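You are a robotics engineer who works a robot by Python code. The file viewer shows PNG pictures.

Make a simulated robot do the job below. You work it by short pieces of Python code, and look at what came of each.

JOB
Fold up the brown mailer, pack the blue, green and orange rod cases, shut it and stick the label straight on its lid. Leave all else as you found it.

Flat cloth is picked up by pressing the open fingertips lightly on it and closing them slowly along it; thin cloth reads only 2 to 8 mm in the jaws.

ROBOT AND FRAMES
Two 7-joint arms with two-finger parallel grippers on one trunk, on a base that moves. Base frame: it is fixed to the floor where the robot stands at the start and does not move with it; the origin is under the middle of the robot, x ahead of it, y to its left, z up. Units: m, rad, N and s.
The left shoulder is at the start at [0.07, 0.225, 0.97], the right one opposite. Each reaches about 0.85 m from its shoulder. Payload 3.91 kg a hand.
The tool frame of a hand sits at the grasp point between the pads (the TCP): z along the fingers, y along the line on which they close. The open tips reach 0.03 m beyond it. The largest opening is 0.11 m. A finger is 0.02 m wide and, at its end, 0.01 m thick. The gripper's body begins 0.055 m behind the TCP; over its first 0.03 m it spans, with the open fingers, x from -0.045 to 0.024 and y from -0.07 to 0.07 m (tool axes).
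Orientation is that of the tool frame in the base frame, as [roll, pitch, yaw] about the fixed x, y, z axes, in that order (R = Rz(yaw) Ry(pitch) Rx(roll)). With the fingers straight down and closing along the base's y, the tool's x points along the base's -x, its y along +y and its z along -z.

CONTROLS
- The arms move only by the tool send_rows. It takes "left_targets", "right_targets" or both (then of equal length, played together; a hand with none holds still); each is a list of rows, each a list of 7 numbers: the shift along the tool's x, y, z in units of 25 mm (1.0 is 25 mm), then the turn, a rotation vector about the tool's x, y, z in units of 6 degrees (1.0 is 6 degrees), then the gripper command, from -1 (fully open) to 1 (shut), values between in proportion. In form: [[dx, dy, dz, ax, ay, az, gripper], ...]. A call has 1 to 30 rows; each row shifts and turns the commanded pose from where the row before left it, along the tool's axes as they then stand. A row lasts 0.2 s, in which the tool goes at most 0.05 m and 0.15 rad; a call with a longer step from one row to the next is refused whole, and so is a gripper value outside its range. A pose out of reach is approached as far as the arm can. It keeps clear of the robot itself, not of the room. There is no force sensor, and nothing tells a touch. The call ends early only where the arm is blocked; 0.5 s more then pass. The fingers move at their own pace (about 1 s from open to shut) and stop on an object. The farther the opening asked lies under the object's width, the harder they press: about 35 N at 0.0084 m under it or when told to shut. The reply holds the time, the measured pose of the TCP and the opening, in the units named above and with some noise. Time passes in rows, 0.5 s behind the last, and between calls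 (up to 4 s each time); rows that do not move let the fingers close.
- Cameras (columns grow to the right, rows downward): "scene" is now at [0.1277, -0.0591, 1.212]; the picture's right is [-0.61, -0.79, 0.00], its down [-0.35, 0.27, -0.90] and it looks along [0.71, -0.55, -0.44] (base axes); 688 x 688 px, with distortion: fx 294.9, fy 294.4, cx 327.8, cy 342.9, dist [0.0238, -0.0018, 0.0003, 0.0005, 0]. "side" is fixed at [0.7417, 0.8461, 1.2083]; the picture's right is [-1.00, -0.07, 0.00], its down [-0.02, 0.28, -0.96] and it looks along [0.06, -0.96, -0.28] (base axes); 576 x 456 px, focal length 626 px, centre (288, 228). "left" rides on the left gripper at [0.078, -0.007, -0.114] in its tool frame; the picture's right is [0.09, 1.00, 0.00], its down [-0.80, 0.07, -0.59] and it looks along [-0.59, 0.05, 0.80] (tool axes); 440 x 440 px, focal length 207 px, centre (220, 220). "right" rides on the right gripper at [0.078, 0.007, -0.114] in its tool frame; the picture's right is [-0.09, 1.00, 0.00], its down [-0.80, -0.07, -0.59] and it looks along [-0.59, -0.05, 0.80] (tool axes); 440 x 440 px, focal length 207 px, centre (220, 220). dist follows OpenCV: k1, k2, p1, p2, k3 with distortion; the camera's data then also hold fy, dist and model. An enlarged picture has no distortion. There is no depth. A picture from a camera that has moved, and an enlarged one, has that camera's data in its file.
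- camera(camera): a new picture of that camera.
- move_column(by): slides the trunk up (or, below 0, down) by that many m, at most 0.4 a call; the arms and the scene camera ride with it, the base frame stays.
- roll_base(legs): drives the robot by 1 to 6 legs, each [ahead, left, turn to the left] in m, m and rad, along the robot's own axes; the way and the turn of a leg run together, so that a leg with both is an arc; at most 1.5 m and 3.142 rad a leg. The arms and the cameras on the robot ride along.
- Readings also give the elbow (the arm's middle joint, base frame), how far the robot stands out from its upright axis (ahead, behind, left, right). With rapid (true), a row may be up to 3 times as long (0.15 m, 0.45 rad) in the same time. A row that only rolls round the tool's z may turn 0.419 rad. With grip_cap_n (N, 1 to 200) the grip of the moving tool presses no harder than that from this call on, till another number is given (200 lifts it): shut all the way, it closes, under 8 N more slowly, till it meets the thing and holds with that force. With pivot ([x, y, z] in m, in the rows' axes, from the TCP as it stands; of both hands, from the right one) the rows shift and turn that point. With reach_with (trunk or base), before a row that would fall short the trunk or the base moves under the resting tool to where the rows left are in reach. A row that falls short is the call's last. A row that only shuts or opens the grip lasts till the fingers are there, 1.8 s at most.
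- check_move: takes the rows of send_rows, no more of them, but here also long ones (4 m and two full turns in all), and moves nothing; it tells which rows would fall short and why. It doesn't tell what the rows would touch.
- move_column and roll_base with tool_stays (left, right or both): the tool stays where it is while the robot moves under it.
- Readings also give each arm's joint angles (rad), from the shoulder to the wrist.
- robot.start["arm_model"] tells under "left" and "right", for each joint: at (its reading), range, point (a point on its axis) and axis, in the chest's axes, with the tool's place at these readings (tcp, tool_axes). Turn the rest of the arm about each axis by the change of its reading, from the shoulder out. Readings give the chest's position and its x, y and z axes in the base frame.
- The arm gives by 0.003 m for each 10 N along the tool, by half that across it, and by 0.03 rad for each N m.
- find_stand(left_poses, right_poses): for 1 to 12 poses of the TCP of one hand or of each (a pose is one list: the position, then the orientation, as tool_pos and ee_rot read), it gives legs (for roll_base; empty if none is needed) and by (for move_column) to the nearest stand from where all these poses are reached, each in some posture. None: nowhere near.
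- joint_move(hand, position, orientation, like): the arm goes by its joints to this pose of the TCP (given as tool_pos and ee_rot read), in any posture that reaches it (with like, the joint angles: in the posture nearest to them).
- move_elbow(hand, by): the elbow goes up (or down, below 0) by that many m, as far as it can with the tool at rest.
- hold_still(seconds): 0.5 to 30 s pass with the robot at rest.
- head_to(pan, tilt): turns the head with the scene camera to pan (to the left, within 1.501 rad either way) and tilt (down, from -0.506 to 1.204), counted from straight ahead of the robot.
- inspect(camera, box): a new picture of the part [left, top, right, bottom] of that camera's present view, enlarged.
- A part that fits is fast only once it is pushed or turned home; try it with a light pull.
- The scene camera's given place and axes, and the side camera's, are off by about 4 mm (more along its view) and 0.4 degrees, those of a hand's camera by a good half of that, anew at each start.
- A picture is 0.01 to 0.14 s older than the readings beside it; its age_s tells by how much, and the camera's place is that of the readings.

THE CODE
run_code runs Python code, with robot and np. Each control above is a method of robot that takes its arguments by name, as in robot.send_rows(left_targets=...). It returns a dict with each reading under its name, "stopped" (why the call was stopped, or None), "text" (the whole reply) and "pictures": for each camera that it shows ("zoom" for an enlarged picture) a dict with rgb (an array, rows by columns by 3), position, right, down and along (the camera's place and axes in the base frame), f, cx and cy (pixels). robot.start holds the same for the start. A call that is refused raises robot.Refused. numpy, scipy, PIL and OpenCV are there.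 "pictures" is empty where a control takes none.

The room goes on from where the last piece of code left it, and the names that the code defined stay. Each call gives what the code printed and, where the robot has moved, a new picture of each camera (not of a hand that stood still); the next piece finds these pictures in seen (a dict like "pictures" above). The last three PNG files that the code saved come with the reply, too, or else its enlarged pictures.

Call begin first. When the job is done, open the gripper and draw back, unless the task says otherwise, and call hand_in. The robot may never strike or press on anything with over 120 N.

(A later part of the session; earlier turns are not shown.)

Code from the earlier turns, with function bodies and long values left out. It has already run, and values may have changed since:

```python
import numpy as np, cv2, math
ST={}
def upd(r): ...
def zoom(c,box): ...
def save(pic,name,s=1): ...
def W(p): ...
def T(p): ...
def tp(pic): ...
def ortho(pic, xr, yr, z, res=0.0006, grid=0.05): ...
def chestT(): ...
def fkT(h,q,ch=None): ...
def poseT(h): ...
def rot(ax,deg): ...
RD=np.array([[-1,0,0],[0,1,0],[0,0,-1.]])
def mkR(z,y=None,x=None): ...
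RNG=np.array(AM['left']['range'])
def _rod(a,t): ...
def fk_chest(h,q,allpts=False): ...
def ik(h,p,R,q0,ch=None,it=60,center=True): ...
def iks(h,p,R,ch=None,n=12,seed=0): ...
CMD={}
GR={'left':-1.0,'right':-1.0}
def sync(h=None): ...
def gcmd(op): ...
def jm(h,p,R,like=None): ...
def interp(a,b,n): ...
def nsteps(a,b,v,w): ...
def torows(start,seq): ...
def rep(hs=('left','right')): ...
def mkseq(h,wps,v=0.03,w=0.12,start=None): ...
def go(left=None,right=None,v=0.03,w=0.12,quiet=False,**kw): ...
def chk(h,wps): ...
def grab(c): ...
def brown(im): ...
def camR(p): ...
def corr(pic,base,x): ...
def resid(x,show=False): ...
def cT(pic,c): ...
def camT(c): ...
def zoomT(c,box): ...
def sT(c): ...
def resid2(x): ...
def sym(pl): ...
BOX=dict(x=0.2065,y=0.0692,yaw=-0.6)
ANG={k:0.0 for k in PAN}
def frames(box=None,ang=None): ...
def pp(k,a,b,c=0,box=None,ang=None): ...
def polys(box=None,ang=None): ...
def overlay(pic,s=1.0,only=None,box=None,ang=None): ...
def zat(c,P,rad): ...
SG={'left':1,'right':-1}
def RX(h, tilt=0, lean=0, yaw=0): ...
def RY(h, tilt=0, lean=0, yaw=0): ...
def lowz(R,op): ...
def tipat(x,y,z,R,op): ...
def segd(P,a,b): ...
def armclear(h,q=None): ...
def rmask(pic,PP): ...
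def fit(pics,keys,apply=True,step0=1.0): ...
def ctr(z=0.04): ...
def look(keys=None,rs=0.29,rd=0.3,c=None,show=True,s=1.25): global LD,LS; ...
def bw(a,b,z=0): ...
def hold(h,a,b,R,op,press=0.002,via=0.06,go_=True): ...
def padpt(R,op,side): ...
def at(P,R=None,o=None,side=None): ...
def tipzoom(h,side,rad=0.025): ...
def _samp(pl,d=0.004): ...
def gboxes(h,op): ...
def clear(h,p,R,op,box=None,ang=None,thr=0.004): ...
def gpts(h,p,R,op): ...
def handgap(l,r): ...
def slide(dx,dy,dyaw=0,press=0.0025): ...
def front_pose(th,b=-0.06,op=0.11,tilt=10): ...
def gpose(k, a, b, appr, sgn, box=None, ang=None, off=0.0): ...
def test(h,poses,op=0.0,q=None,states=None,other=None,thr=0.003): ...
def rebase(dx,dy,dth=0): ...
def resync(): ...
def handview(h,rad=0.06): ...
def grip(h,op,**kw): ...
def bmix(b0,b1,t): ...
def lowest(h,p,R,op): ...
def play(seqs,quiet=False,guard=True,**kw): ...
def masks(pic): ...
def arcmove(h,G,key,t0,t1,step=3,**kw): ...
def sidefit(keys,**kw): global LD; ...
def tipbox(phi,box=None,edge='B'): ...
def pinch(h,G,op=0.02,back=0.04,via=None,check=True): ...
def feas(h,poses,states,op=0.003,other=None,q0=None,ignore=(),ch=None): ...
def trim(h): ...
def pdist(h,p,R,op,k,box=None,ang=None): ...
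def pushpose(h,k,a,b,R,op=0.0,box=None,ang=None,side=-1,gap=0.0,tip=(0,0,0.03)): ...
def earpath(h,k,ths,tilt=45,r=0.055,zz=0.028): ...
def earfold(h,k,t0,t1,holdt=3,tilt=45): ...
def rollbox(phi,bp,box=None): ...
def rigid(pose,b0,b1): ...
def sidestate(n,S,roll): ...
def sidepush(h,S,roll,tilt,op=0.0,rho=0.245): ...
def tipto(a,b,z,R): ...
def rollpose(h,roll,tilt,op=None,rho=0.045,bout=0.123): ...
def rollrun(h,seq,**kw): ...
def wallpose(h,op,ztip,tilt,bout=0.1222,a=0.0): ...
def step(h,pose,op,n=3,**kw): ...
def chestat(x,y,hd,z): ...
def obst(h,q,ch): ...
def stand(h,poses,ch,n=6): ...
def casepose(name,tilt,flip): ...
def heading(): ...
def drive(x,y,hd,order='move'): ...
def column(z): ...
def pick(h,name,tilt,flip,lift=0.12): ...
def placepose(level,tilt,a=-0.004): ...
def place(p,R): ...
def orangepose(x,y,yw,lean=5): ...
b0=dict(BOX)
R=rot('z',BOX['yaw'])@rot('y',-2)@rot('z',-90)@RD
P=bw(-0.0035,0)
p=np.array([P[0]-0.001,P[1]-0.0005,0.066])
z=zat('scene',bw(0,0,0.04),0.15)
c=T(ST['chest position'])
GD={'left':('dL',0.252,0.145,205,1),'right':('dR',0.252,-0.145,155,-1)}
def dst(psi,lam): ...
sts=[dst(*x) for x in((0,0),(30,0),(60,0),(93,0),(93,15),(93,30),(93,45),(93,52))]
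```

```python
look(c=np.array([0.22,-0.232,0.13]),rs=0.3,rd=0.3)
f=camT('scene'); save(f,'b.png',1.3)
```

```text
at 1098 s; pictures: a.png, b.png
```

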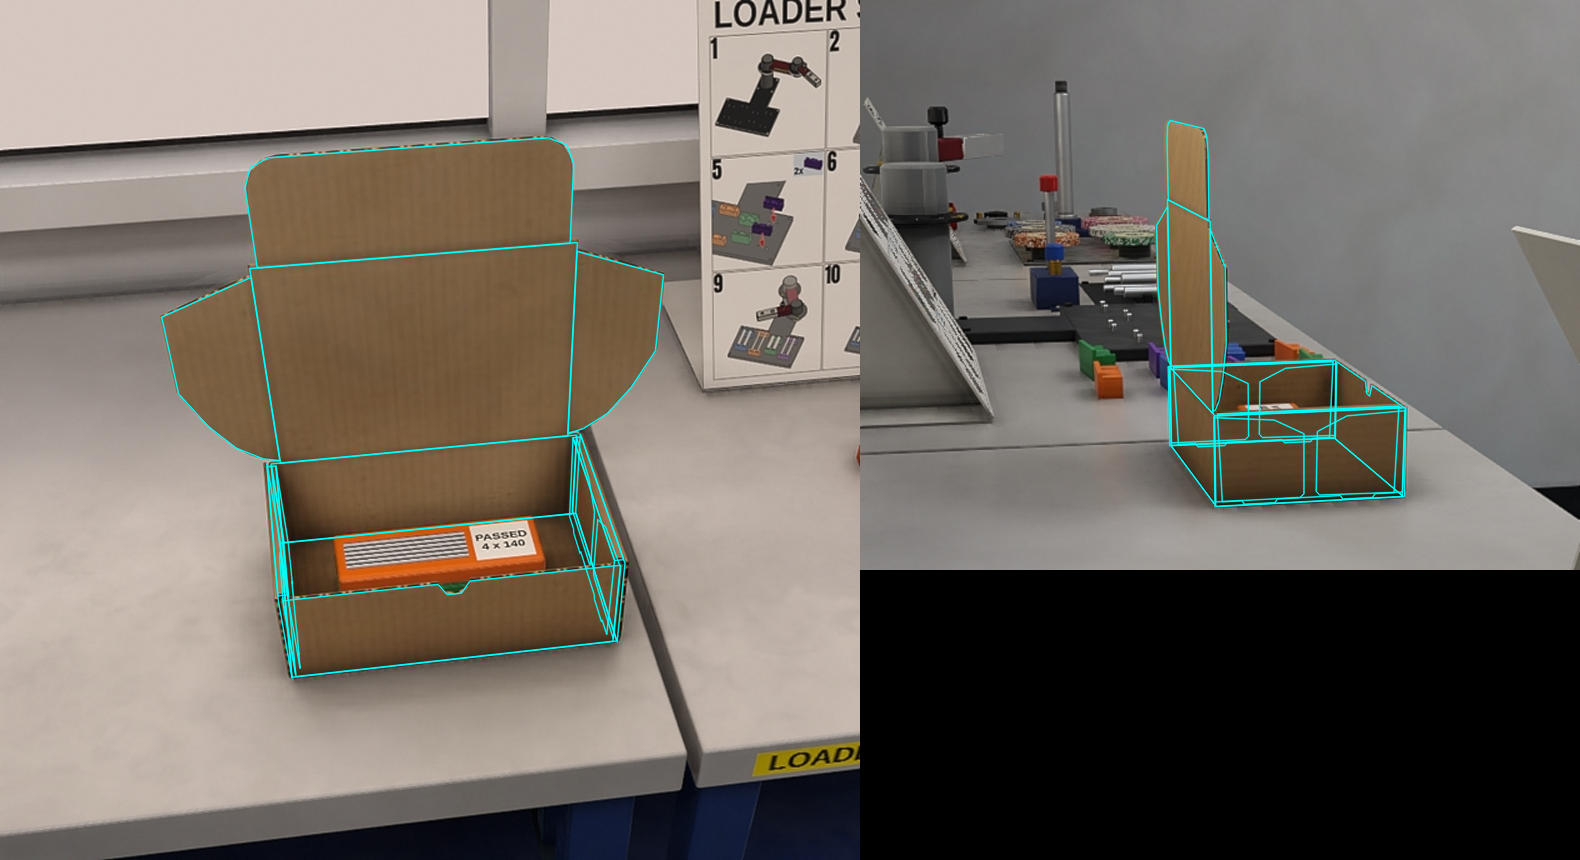

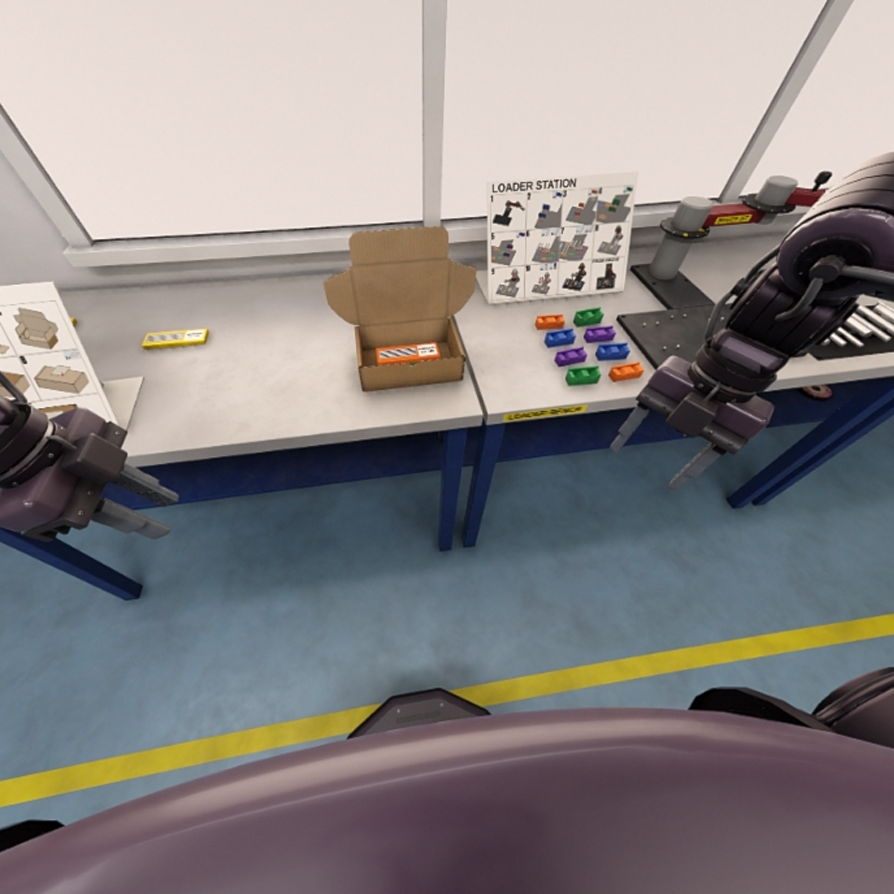

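```python
q0=[1.6,0.8,-1.7,1.3,-1.1,0.4,0.9]
path=[(p,0) for p in (0,20,40,60,80,93)]+[(93,l) for l in (15,30,45,52)]
for appr in (15,25,35):
  GD={'left':('dL',0.252,0.145,180+appr,-1),'right':('dR',0.252,-0.145,180-appr,1)}
  for cx,cz in ((-0.33,0.50),(-0.33,0.57),(-0.38,0.57),(-0.30,0.57)):
    ch=chestat(cx,-0.232,0,cz)
    S=[dst(*s) for s in path]
    P={h:[gpose(*GD[h],box=b,ang=a) for b,a in S] for h in GD}
    print(appr,cx,cz,feas('left',P['left'],S,ch=ch,q0=q0,ignore=('tip:dL','fing:dL')), 'gap',min(handgap((*l,0.003),(*r,0.003)) for l,r in zip(P['left'],P['right'])))
    print('    ',feas.q[5].round(2),feas.q[-1].round(2))
for h in P:
    print(h,P[h][0][0],P[h][0][1].round(2),P[h][-1][0],P[h][-1][1].round(2))
```

```text
15 -0.33 0.5 ('m0.00 e0.062', array([ 1.7,  0.4, -1.9,  1.1, -1.2,  0.4,  0.7]), {}, None, None) gap 0.0862
     [ 1.59  0.46 -1.73  1.49 -1.31 -0.2   2.65] [ 1.35  0.34 -2.57  1.84  1.33 -1.38  1.31]
15 -0.33 0.57 ('m0.18 e0.000', array([ 1.5,  0.4, -1.8,  1. , -1.1,  0.3,  0.6]), {}, None, None) gap 0.0862
     [ 1.31  0.45 -1.54  1.38 -1.29 -0.43  2.49] [ 0.39  0.57 -1.54  1.63  1.11 -0.68  0.71]
15 -0.38 0.57 ('m0.19 e0.000', array([ 1.5,  0.1, -2.1,  0.5, -1.1,  0.7,  0.6]), {}, None, None) gap 0.0862
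     [ 1.28  0.34 -1.44  1.09 -1.27 -0.43  2.29] [ 0.53  0.55 -1.59  1.52  0.96 -0.75  0.89]
15 -0.3 0.57 ('m0.17 e0.000', array([ 1.5,  0.5, -1.8,  1.2, -1.1,  0.2,  0.7]), {}, None, None) gap 0.0862
     [ 1.32  0.5  -1.58  1.52 -1.29 -0.43  2.59] [ 0.26  0.57 -1.48  1.68  1.17 -0.61  0.6 ]
25 -0.33 0.5 ('m0.00 e0.088', array([ 1.6,  0.5, -1.8,  1.1, -1.1,  0.5,  0.6]), {}, None, None) gap 0.084
     [ 1.46  0.54 -1.59  1.64 -1.31 -0.5   2.67] [ 1.54  0.15 -2.57  1.87 -0.2  -1.64  2.89]
25 -0.33 0.57 ('m0.19 e0.000', array([ 1.4,  0.5, -1.8,  1. , -1.1,  0.4,  0.6]), {}, None, None) gap 0.084
     [ 1.03  0.51 -1.22  1.52 -1.27 -0.81  2.36] [ 0.12  0.44 -1.24  1.5   1.1  -0.3   0.56]
25 -0.38 0.57 ('m0.26 e0.000', array([ 1.5,  0.2, -2.1,  0.5, -1. ,  0.8,  0.5]), {}, None, None) gap 0.084
     [ 1.01  0.42 -1.11  1.3  -1.2  -0.83  2.13] [ 0.33  0.43 -1.39  1.38  1.07 -0.43  0.73]
25 -0.3 0.57 ('m0.16 e0.000', array([ 1.4,  0.6, -1.7,  1.2, -1. ,  0.3,  0.6]), {}, None, None) gap 0.084
     [ 1.06  0.56 -1.3   1.65 -1.3  -0.8   2.49] [-0.02  0.43 -1.15  1.57  1.09 -0.21  0.48]
35 -0.33 0.5 ('m0.00 e0.063', array([ 1.5,  0.6, -1.8,  1.1, -1. ,  0.6,  0.6]), {'cam:table': 0.7}, None, None) gap 0.0821
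     [ 1.16  0.59 -1.29  1.74 -1.34 -0.87  2.56] [ 1.43  0.09 -2.57  1.75 -0.35 -1.82  3.  ]
35 -0.33 0.57 ('m0.31 e0.000', array([ 1.4,  0.5, -1.7,  0.9, -1. ,  0.6,  0.5]), {'cam:table': 0.7}, None, None) gap 0.0821
     [ 0.61  0.51 -0.85  1.69 -0.92 -1.17  1.83] [-0.03  0.28 -1.01  1.35  1.04  0.07  0.51]
35 -0.38 0.57 ('m0.33 e0.000', array([ 1.4,  0.3, -2. ,  0.5, -0.9,  0.9,  0.5]), {'cam:table': 0.7}, None, None) gap 0.0821
     [ 0.74  0.46 -0.91  1.5  -0.86 -1.08  1.77] [ 0.17  0.28 -1.15  1.2   1.08 -0.06  0.65]
35 -0.3 0.57 ('m0.21 e0.000', array([ 1.3,  0.7, -1.7,  1.1, -1. ,  0.5,  0.5]), {'cam:table': 0.7}, None, None) gap 0.0821
     [ 0.52  0.53 -0.81  1.8  -0.93 -1.23  1.85] [-0.14  0.28 -0.94  1.42  1.02  0.15  0.45]
left [ 0.2762 -0.0692  0.2007] [[-0.01  1.    0.  ]
 [ 0.82  0.01 -0.57]
 [-0.57 -0.   -0.82]] [ 0.1448 -0.1252  0.1109] [[-0.05 -0.04  1.  ]
 [-0.04  1.    0.04]
 [-1.   -0.04 -0.05]]
right [ 0.2789 -0.3936  0.2007] [[ 0.01 -1.   -0.  ]
 [-0.82 -0.01  0.57]
 [-0.57  0.   -0.82]] [ 0.1466 -0.3398  0.1109] [[-0.05  0.02  1.  ]
 [ 0.04  1.   -0.02]
 [-1.    0.04 -0.05]]
at 1098 s; pictures: none, as the robot has not moved
```

```python
GD={'left':('dL',0.250,0.143,202,-1),'right':('dR',0.250,-0.143,158,1)}
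column(0.57)
print(T(ST['chest position']),heading())
c=T(ST['chest position']); off=np.array([c[0]+0.36,c[1]+0.232,0])
tg={}
for h in GD:
    p,R=gpose(*GD[h]); tg[h]=(p+off+np.array([-0.12,SG[h]*0.06,0.08]),R,0.024)
    print(h,CMD[h][0],tg[h][0])
    test(h,interp(CMD[h],tg[h][:2],5))
```

```text
[-0.6851 -0.1479  0.5722] -0.2864788975654119
left [-0.3032  0.1126  0.4033] [-0.1688  0.0669  0.2819]
0 p[-0.276  0.103  0.379] e0.000 m0.09(j5) {}
1 p[-0.249  0.094  0.355] e0.000 m0.17(j5) {}
2 p[-0.223  0.085  0.33 ] e0.000 m0.23(j5) {}
3 p[-0.196  0.076  0.306] e0.000 m0.27(j5) {}
4 p[-0.169  0.067  0.282] e0.000 m0.31(j5) {}
right [-0.3091 -0.4906  0.3885] [-0.1655 -0.3616  0.2819]
0 p[-0.28  -0.465  0.367] e0.008 m0.00(j5) {}
1 p[-0.252 -0.439  0.346] e0.000 m0.09(j5) {}
2 p[-0.223 -0.413  0.325] e0.000 m0.18(j5) {}
3 p[-0.194 -0.387  0.303] e0.000 m0.25(j5) {}
4 p[-0.165 -0.362  0.282] e0.000 m0.31(j5) {}
at 1102 s; pictures: scene, right, left, side
```

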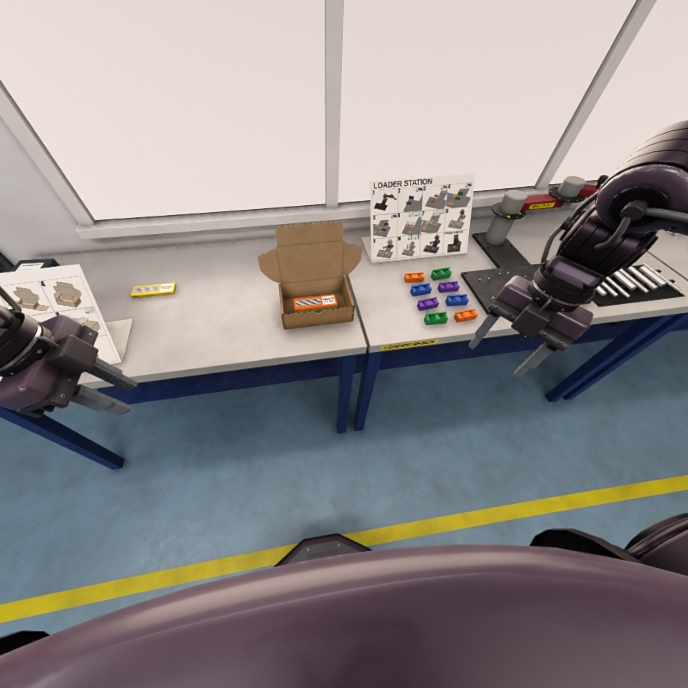

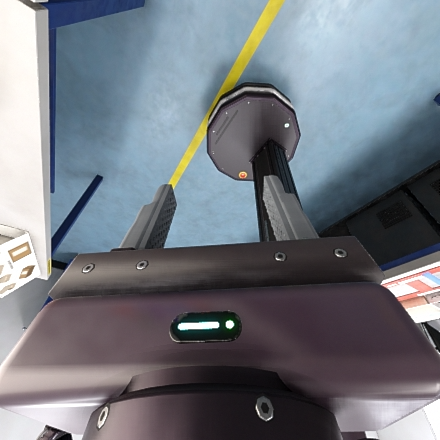

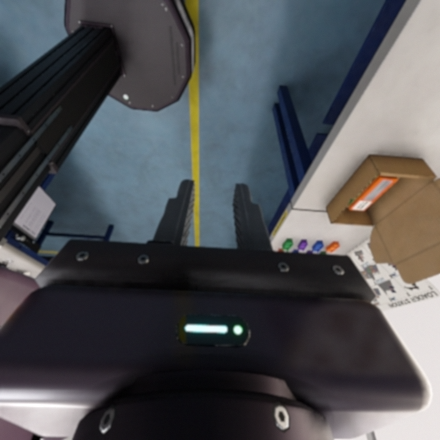

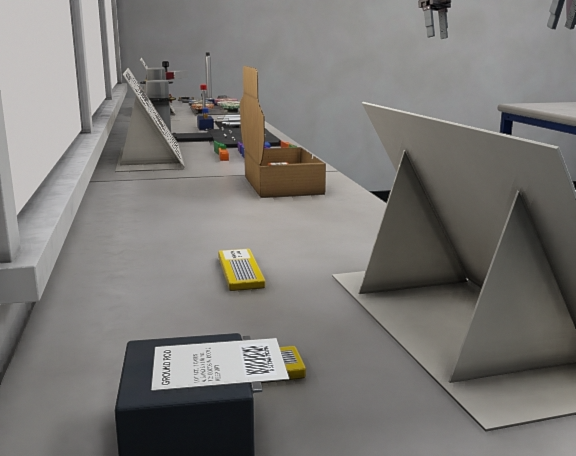

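```python
go(right=(CMD['right'][0]+[0.05,0.03,-0.06],),quiet=True)
go(left=tg['left'],right=tg['right'])
print(np.round(ST['left_joint angles'],2),np.round(ST['right_joint angles'],2))
drive(-0.36,-0.232,0)
upd(robot.head_to(pan=0.0,tilt=0.85))
rep()
look(c=np.array([0.22,-0.232,0.15]),rs=0.3,rd=0.3)
```

```text
l p [-0.1696  0.0681  0.2813] err mm [-0.9  1.2 -0.6] deg [-0.3  0.   0. ] open 0.0239 jm 0.38(j5)
r p [-0.1674 -0.3647  0.279 ] err mm [-1.9 -3.1 -2.9] deg [ 0.1  0.  -0.1] open 0.0238 jm 0.49(j5)
[ 1.7   0.93 -1.89  1.62 -1.08  0.35  0.75] [ 1.82  0.87 -2.08  1.6  -0.98  0.44  0.76]
chest [-0.3576 -0.2335  0.5738] -0.2
l p [ 0.1573 -0.0192  0.2798] err mm [ 1.1 -0.3 -1.4] deg [0. 0. 0.] open 0.0239 jm 0.33(j5)
r p [ 0.1604 -0.4492  0.2808] err mm [ 1.4 -0.4  0.6] deg [ 0.  -0.1 -0. ] open 0.0238 jm 0.45(j5)
at 1113 s; pictures: scene, right, left, side, a.png
```

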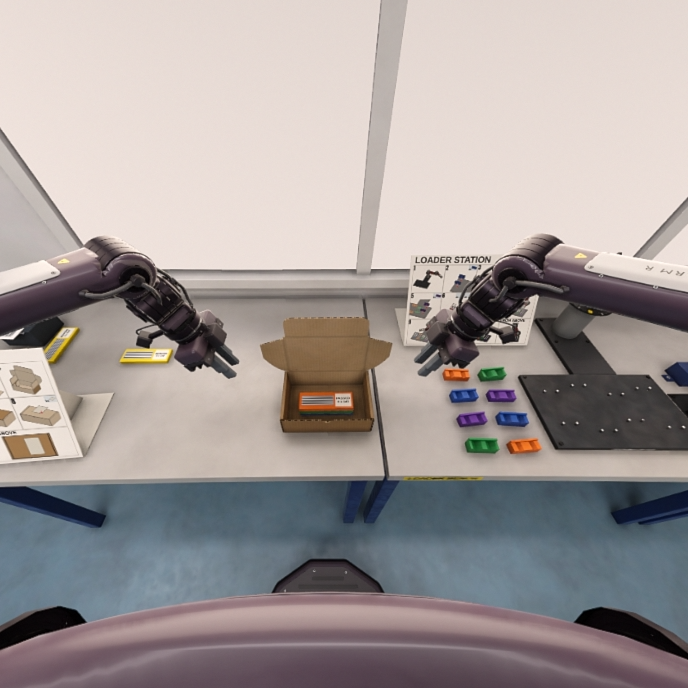

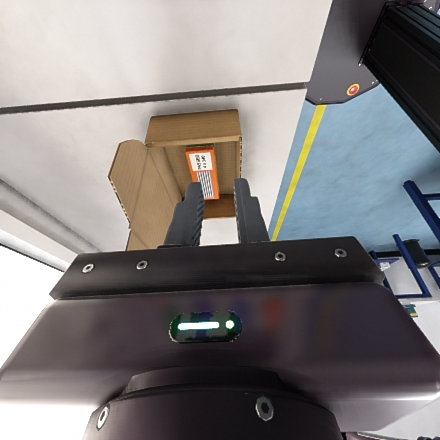

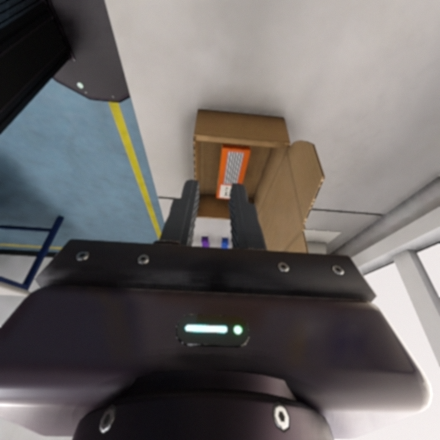

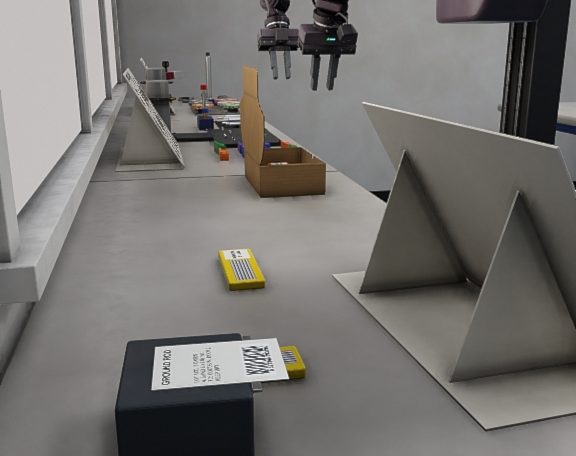

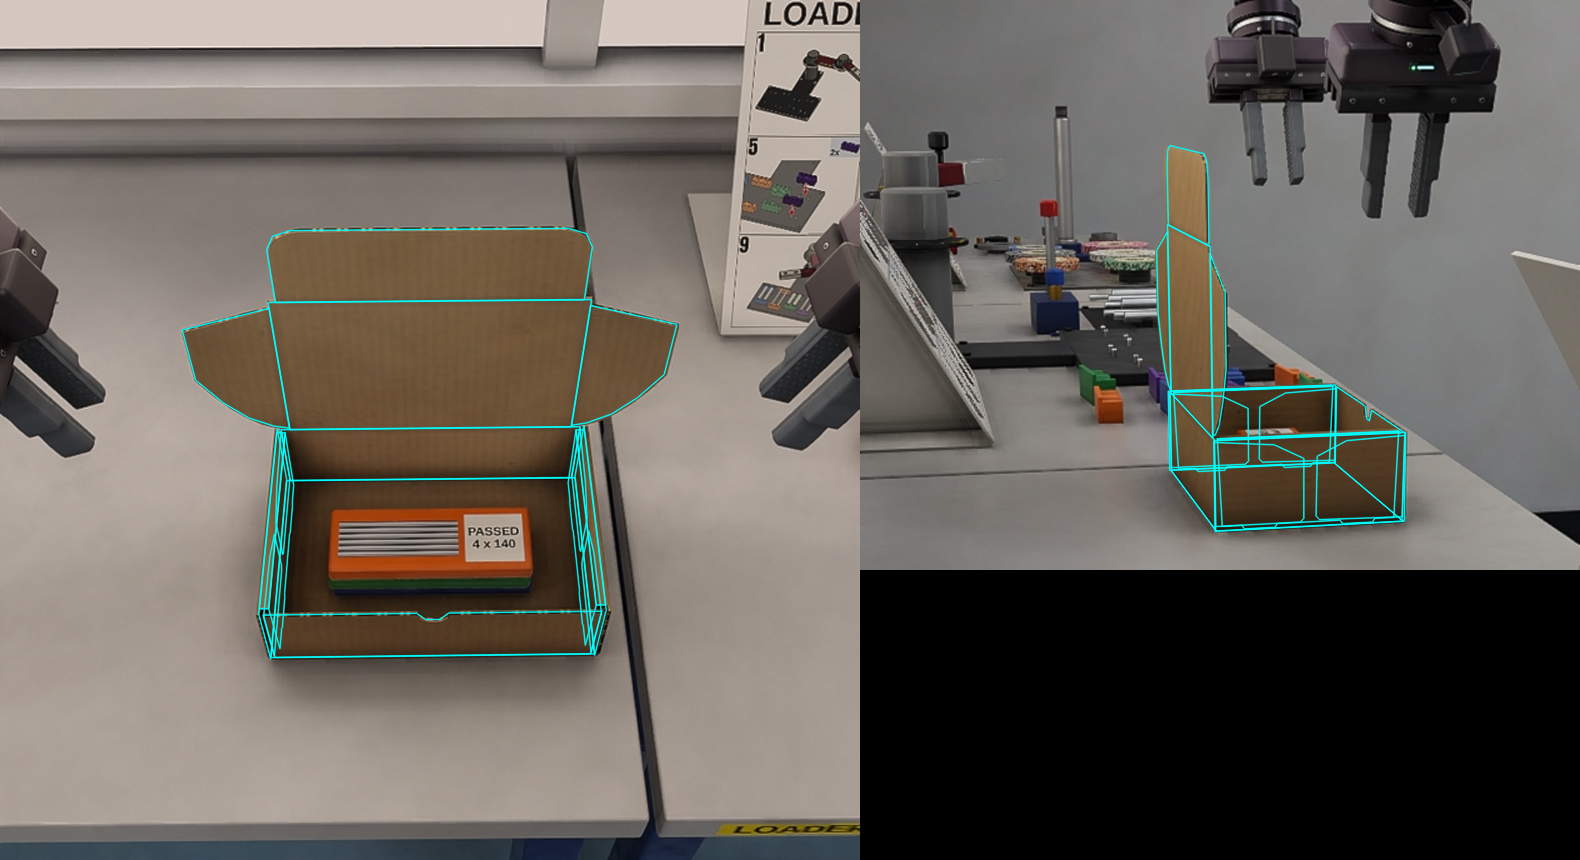

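```python
pre={}
for h in GD:
    p,R=gpose(*GD[h]); pre[h]=(p-0.05*R[:,2],R,0.024)
    test(h,interp(CMD[h],pre[h][:2],4),op=0.024)
go(left=pre['left'],right=pre['right'])
ims=[]
for h in GD:
    z=zat(h,pp(GD[h][0],0.23,GD[h][2]*0.8),0.11); ims.append(overlay(z,800/z['rgb'].shape[1]))
save(np.hstack(ims),'a.png')
```

```text
0 p[ 0.186 -0.029  0.273] e0.000 m0.33(j5) {}
1 p[ 0.216 -0.039  0.265] e0.000 m0.33(j5) {}
2 p[ 0.246 -0.049  0.257] e0.000 m0.34(j5) {}
3 p[ 0.276 -0.058  0.248] e0.000 m0.33(j5) {}
0 p[ 0.189 -0.438  0.272] e0.000 m0.32(j5) {}
1 p[ 0.22  -0.427  0.264] e0.000 m0.33(j5) {}
2 p[ 0.25  -0.415  0.256] e0.000 m0.33(j5) {}
3 p[ 0.28  -0.404  0.248] e0.000 m0.33(j5) {}
l p [ 0.2793 -0.0584  0.2487] err mm [3.1 0.  0.4] deg [-0.1  0.1  0.1] open 0.0239 jm 0.37(j5)
r p [ 0.2827 -0.4038  0.246 ] err mm [ 2.7  0.5 -2.3] deg [ 0.1  0.  -0. ] open 0.0238 jm 0.48(j3)
at 1115 s; pictures: scene, right, left, side, a.png
```

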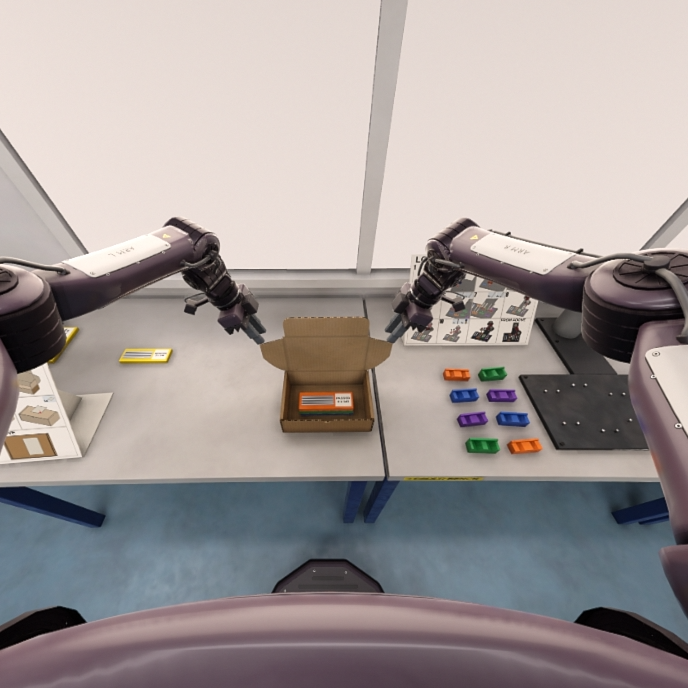

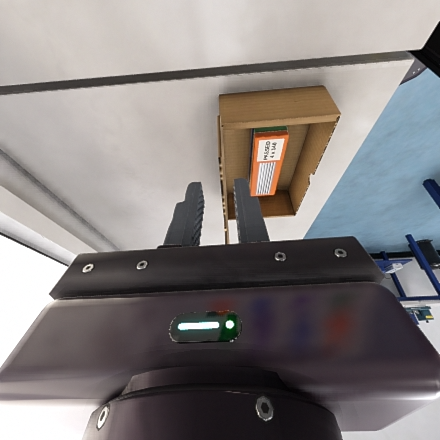

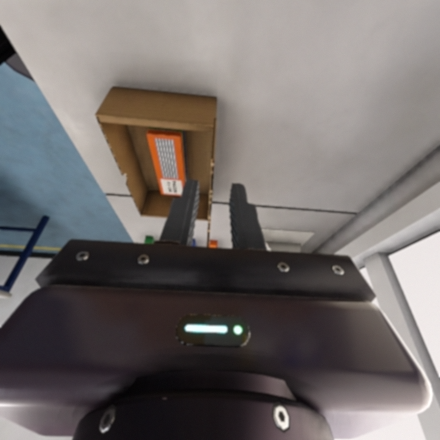

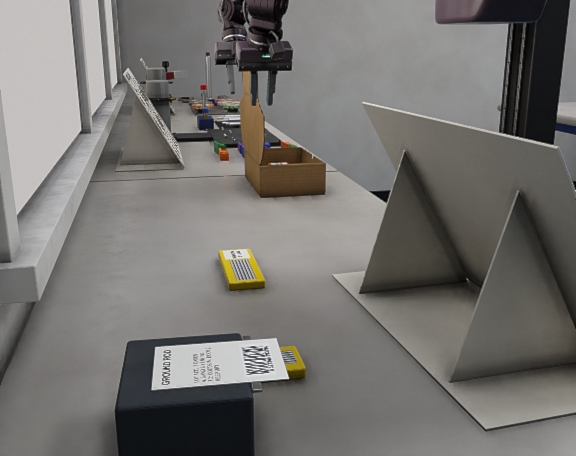

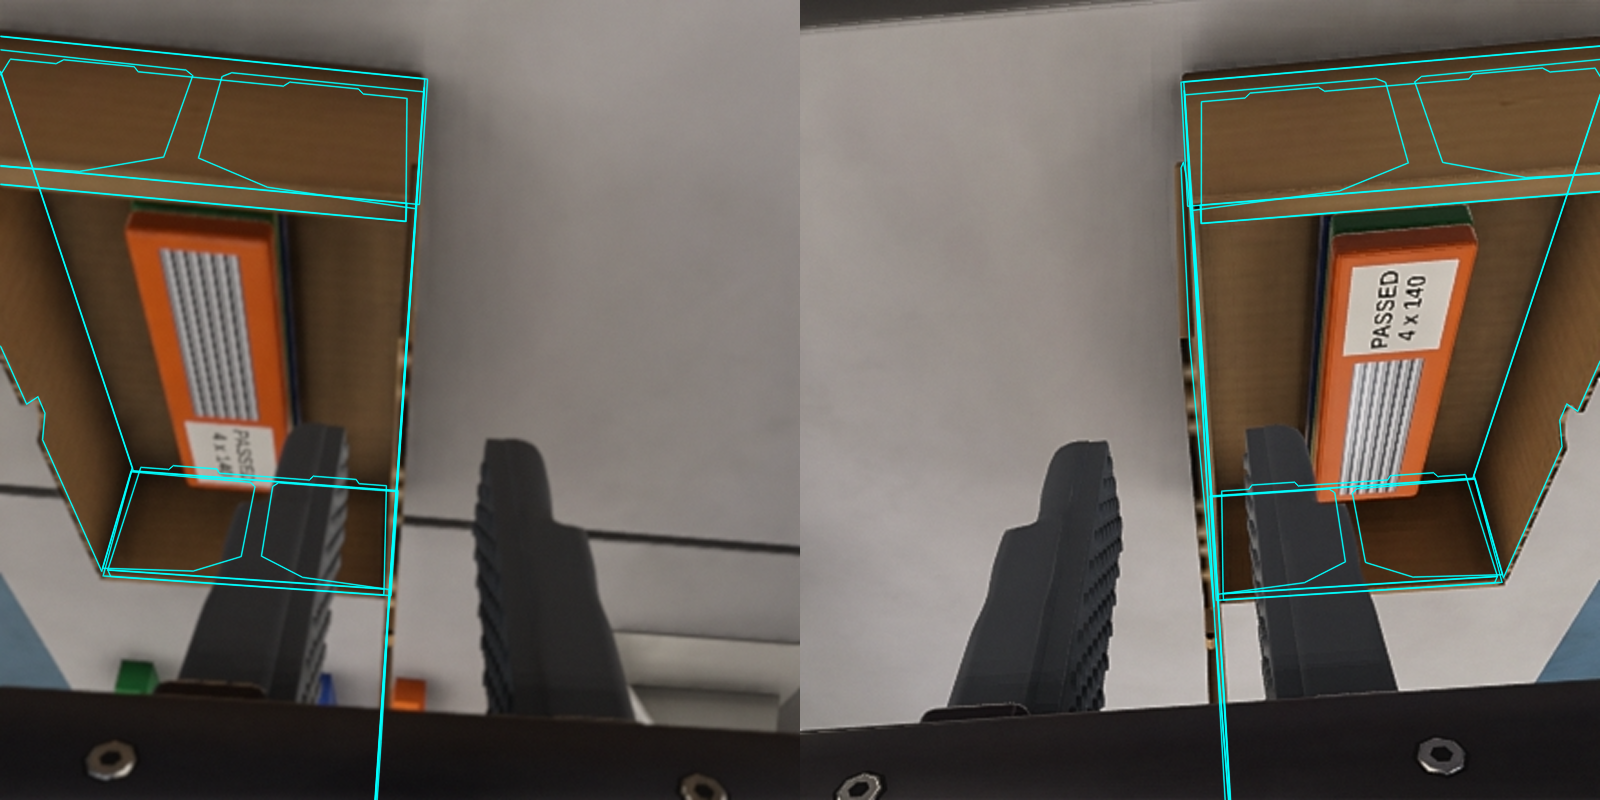

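```python
for h in GD: trim(h)
rep()
GP={h:gpose(*GD[h]) for h in GD}
go(left=GP['left'],right=GP['right'],v=0.008)
play({h:[(*CMD[h],gcmd(0))]*2 for h in GD},grip_cap_n=15)
assert all(0.001<ST[h+'_opening']<0.0045 for h in GD)
def both(states,**kw):
    r=play({h:[(*gpose(*GD[h],box=b,ang=a),GR[h]) for b,a in states] for h in GD},**kw); ANG.update(states[-1][1]); return r
both([dst(p,0) for p in np.arange(3,46,3)])
look(c=np.array([0.22,-0.232,0.15]),rs=0.3,rd=0.3)
```

```text
l p [ 0.2765 -0.0587  0.2484] err mm [ 0.4 -0.2  0.1] deg [-0.1  0.   0.1] open 0.0239 jm 0.37(j5)
r p [ 0.2799 -0.4035  0.2486] err mm [-0.2  0.8  0.3] deg [ 0.1  0.  -0. ] open 0.0238 jm 0.48(j5)
l p [ 0.2764 -0.0763  0.2021] err mm [0.1 0.8 0.2] deg [-0.2 -0.   0. ] open 0.0239 jm 0.45(j5)
r p [ 0.2805 -0.3847  0.2004] err mm [ 0.9  1.  -1.5] deg [ 0.1  0.  -0. ] open 0.0238 jm 0.49(j3)
l p [ 0.2768 -0.0766  0.2023] err mm [0.6 0.6 0.4] deg [-0.2  0.1 -0. ] open 0.0024 jm 0.44(j5)
r p [ 0.2802 -0.3848  0.2007] err mm [ 0.6  0.8 -1.2] deg [-0.2 -0.   0.1] open 0.0024 jm 0.49(j3)
l p [ 0.2452 -0.0906  0.2014] err mm [ 0.1 -0.2 -0.5] deg [-0.   0.   0.1] open 0.0024 jm 0.52(j5)
r p [ 0.2449 -0.3732  0.2021] err mm [-2.5 -0.2  0.2] deg [-0.1  0.1  0.2] open 0.0024 jm 0.58(j5)
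at 1125 s; pictures: scene, right, left, side, a.png
```

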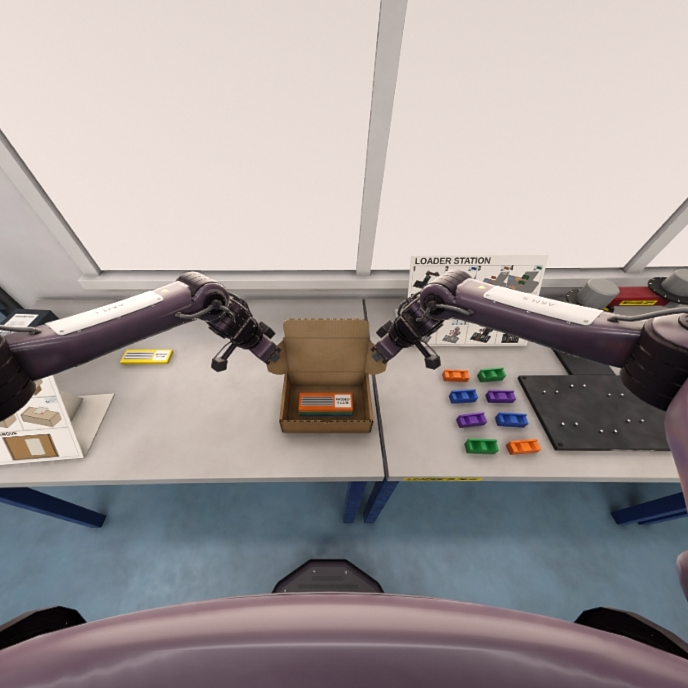

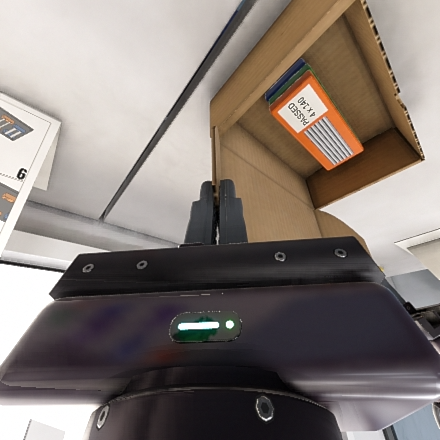

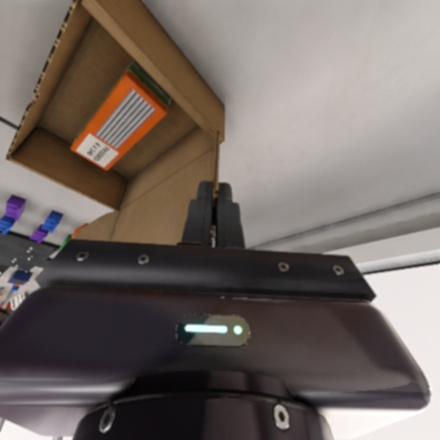

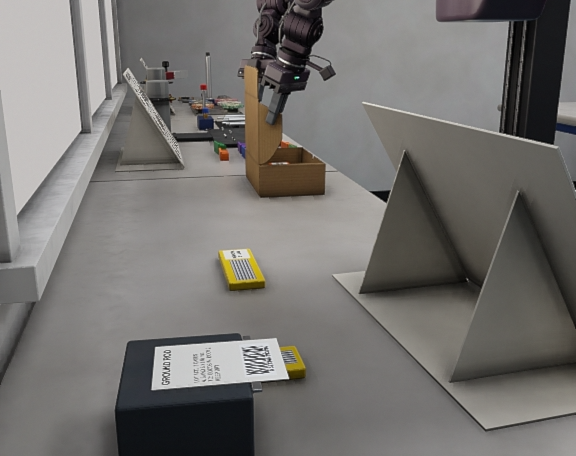

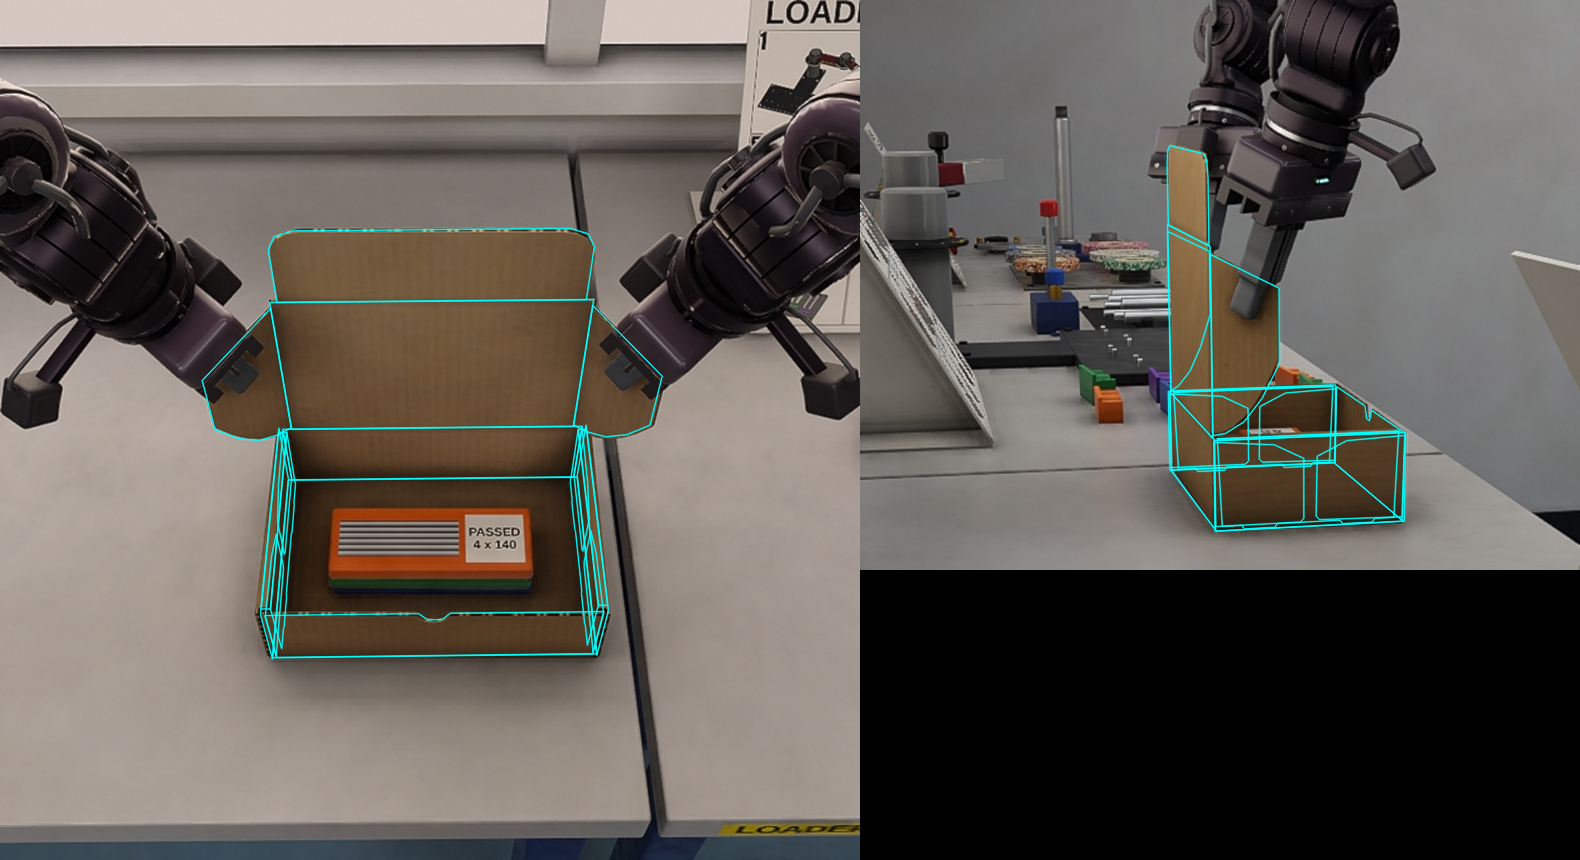

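```python
both([dst(p,0) for p in np.linspace(48,92,16)])
both([dst(92,l) for l in np.arange(2,19,2)])
look(c=np.array([0.22,-0.232,0.15]),rs=0.25,rd=0.3)
ims=[]
for h in GD:
    z=zat(h,pp(GD[h][0],0.18,GD[h][2]*0.9),0.07); ims.append(overlay(z,800/z['rgb'].shape[1],only=['dL','dR','TL','TR']))
save(np.hstack(ims),'b.png')
```

```text
l p [ 0.2319 -0.1244  0.2029] err mm [-0.5 -1.1  1. ] deg [0.2 0.2 0.2] open 0.0024 jm 0.30(j5)
r p [ 0.2354 -0.3396  0.2027] err mm [1.2 0.6 0.8] deg [-0.1  0.4 -0.2] open 0.0024 jm 0.34(j5)
l p [ 0.1968 -0.1235  0.1839] err mm [1.7 0.1 1.9] deg [-0.2  0.5 -0.4] open 0.0024 jm 0.66(j7)
r p [ 0.1989 -0.3404  0.184 ] err mm [2.  0.1 2. ] deg [-0.1  0.6 -0.1] open 0.0024 jm 0.63(j7)
at 1131 s; pictures: scene, right, left, side, a.png, b.png
```

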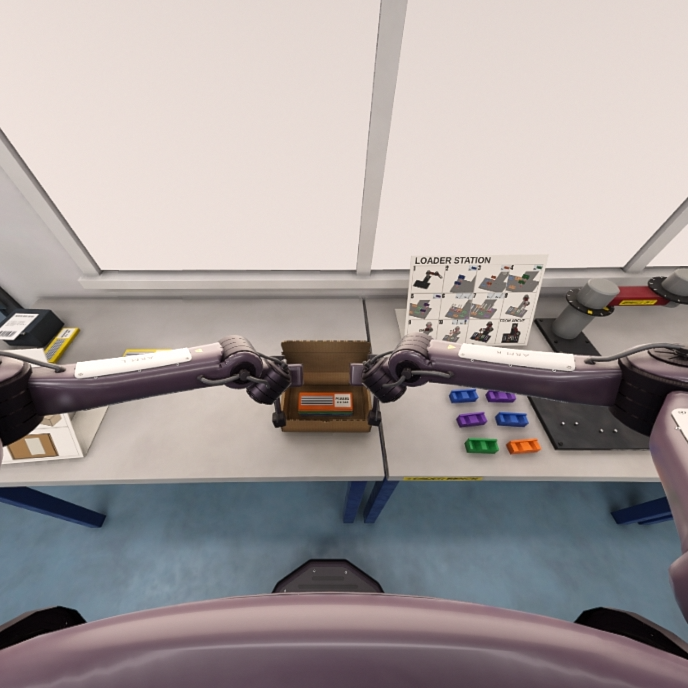

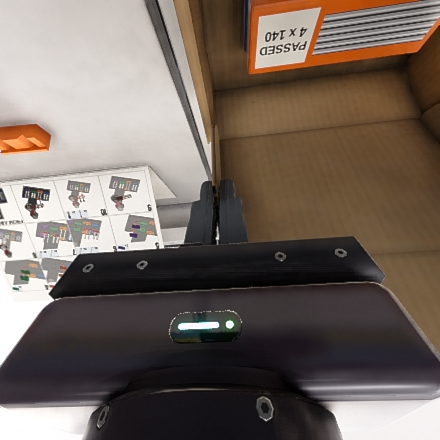

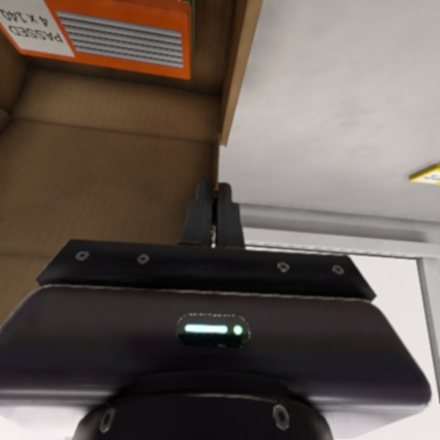

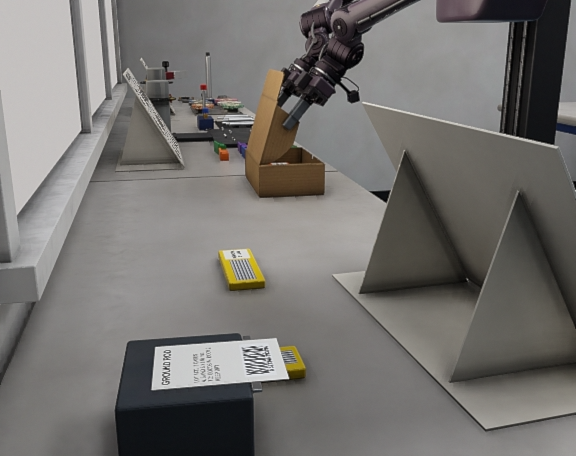

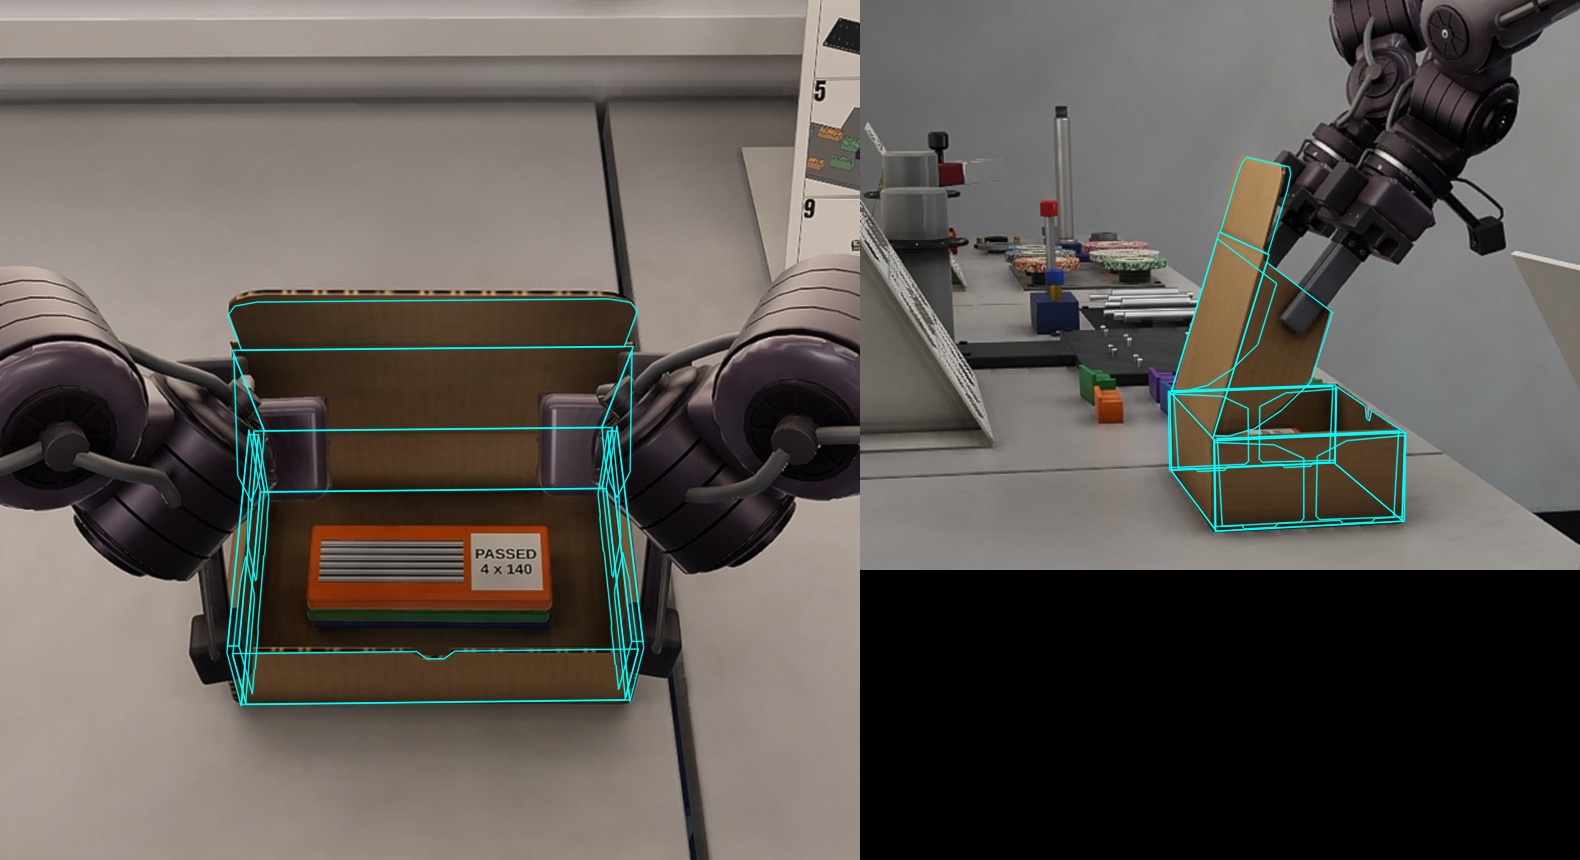

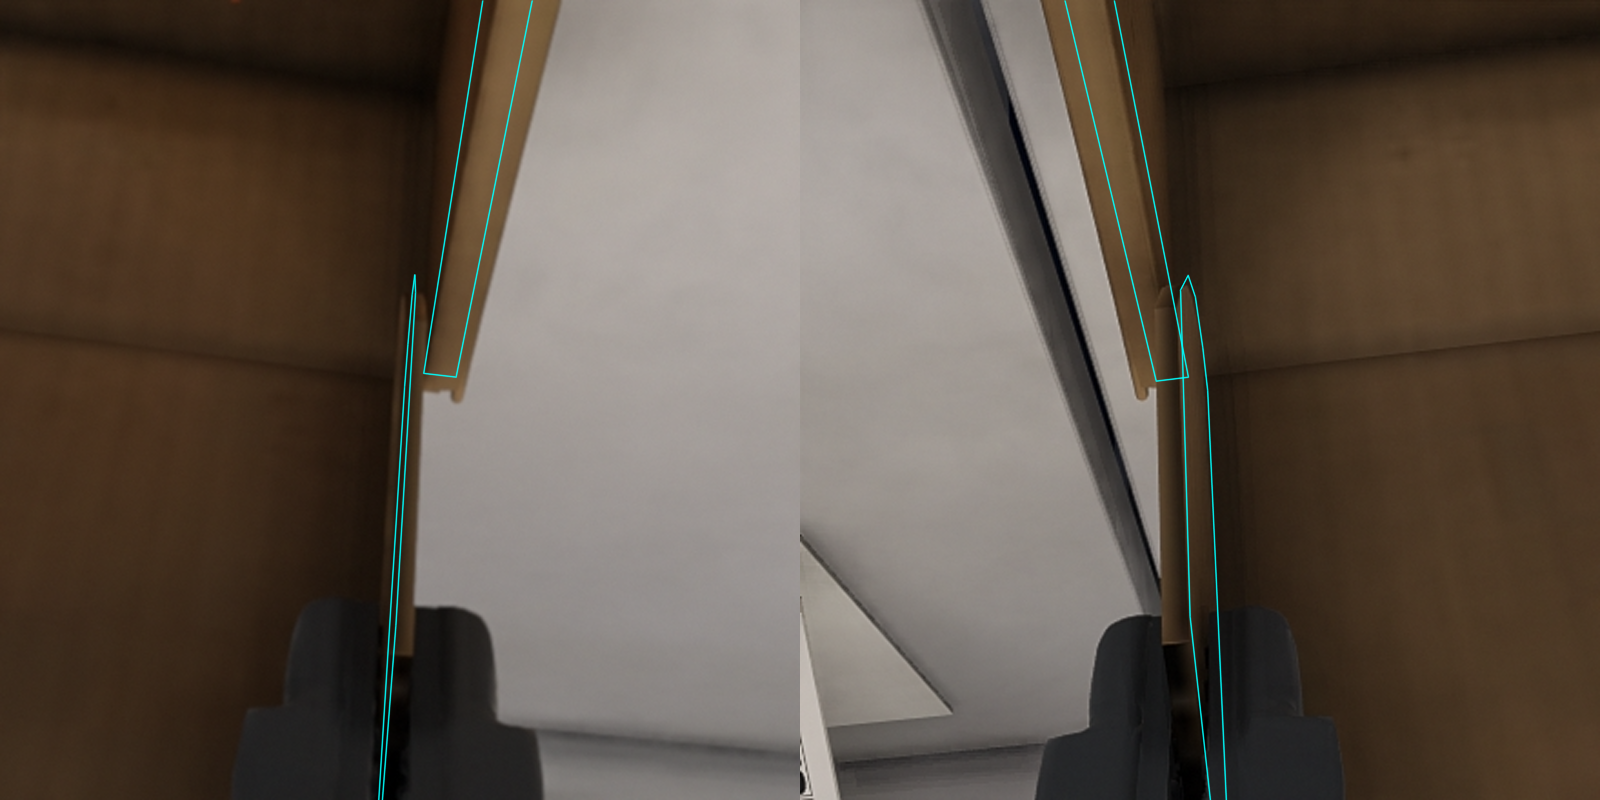

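```python
both([dst(93,19),dst(94,20)]+[dst(94,l) for l in np.arange(22,37,2)])
look(c=np.array([0.22,-0.232,0.12]),rs=0.25,rd=0.2)
ims=[]
for h in GD:
    z=zat(h,pp(GD[h][0],0.19,GD[h][2]*1.0),0.06); ims.append(cv2.resize(np.clip(z['rgb']*1.6,0,255).astype(np.uint8),(800,800)))
save(np.hstack(ims),'b.png')
```

```text
l p [ 0.1674 -0.127   0.1539] err mm [ 1.5 -1.6  2.3] deg [-0.   0.   0.1] open 0.0024 jm 0.24(j3)
r p [ 0.1688 -0.339   0.157 ] err mm [1.2 0.2 5.4] deg [-0.3  0.1 -0.2] open 0.0024 jm 0.22(j3)
at 1134 s; pictures: scene, right, left, side, a.png, b.png
```

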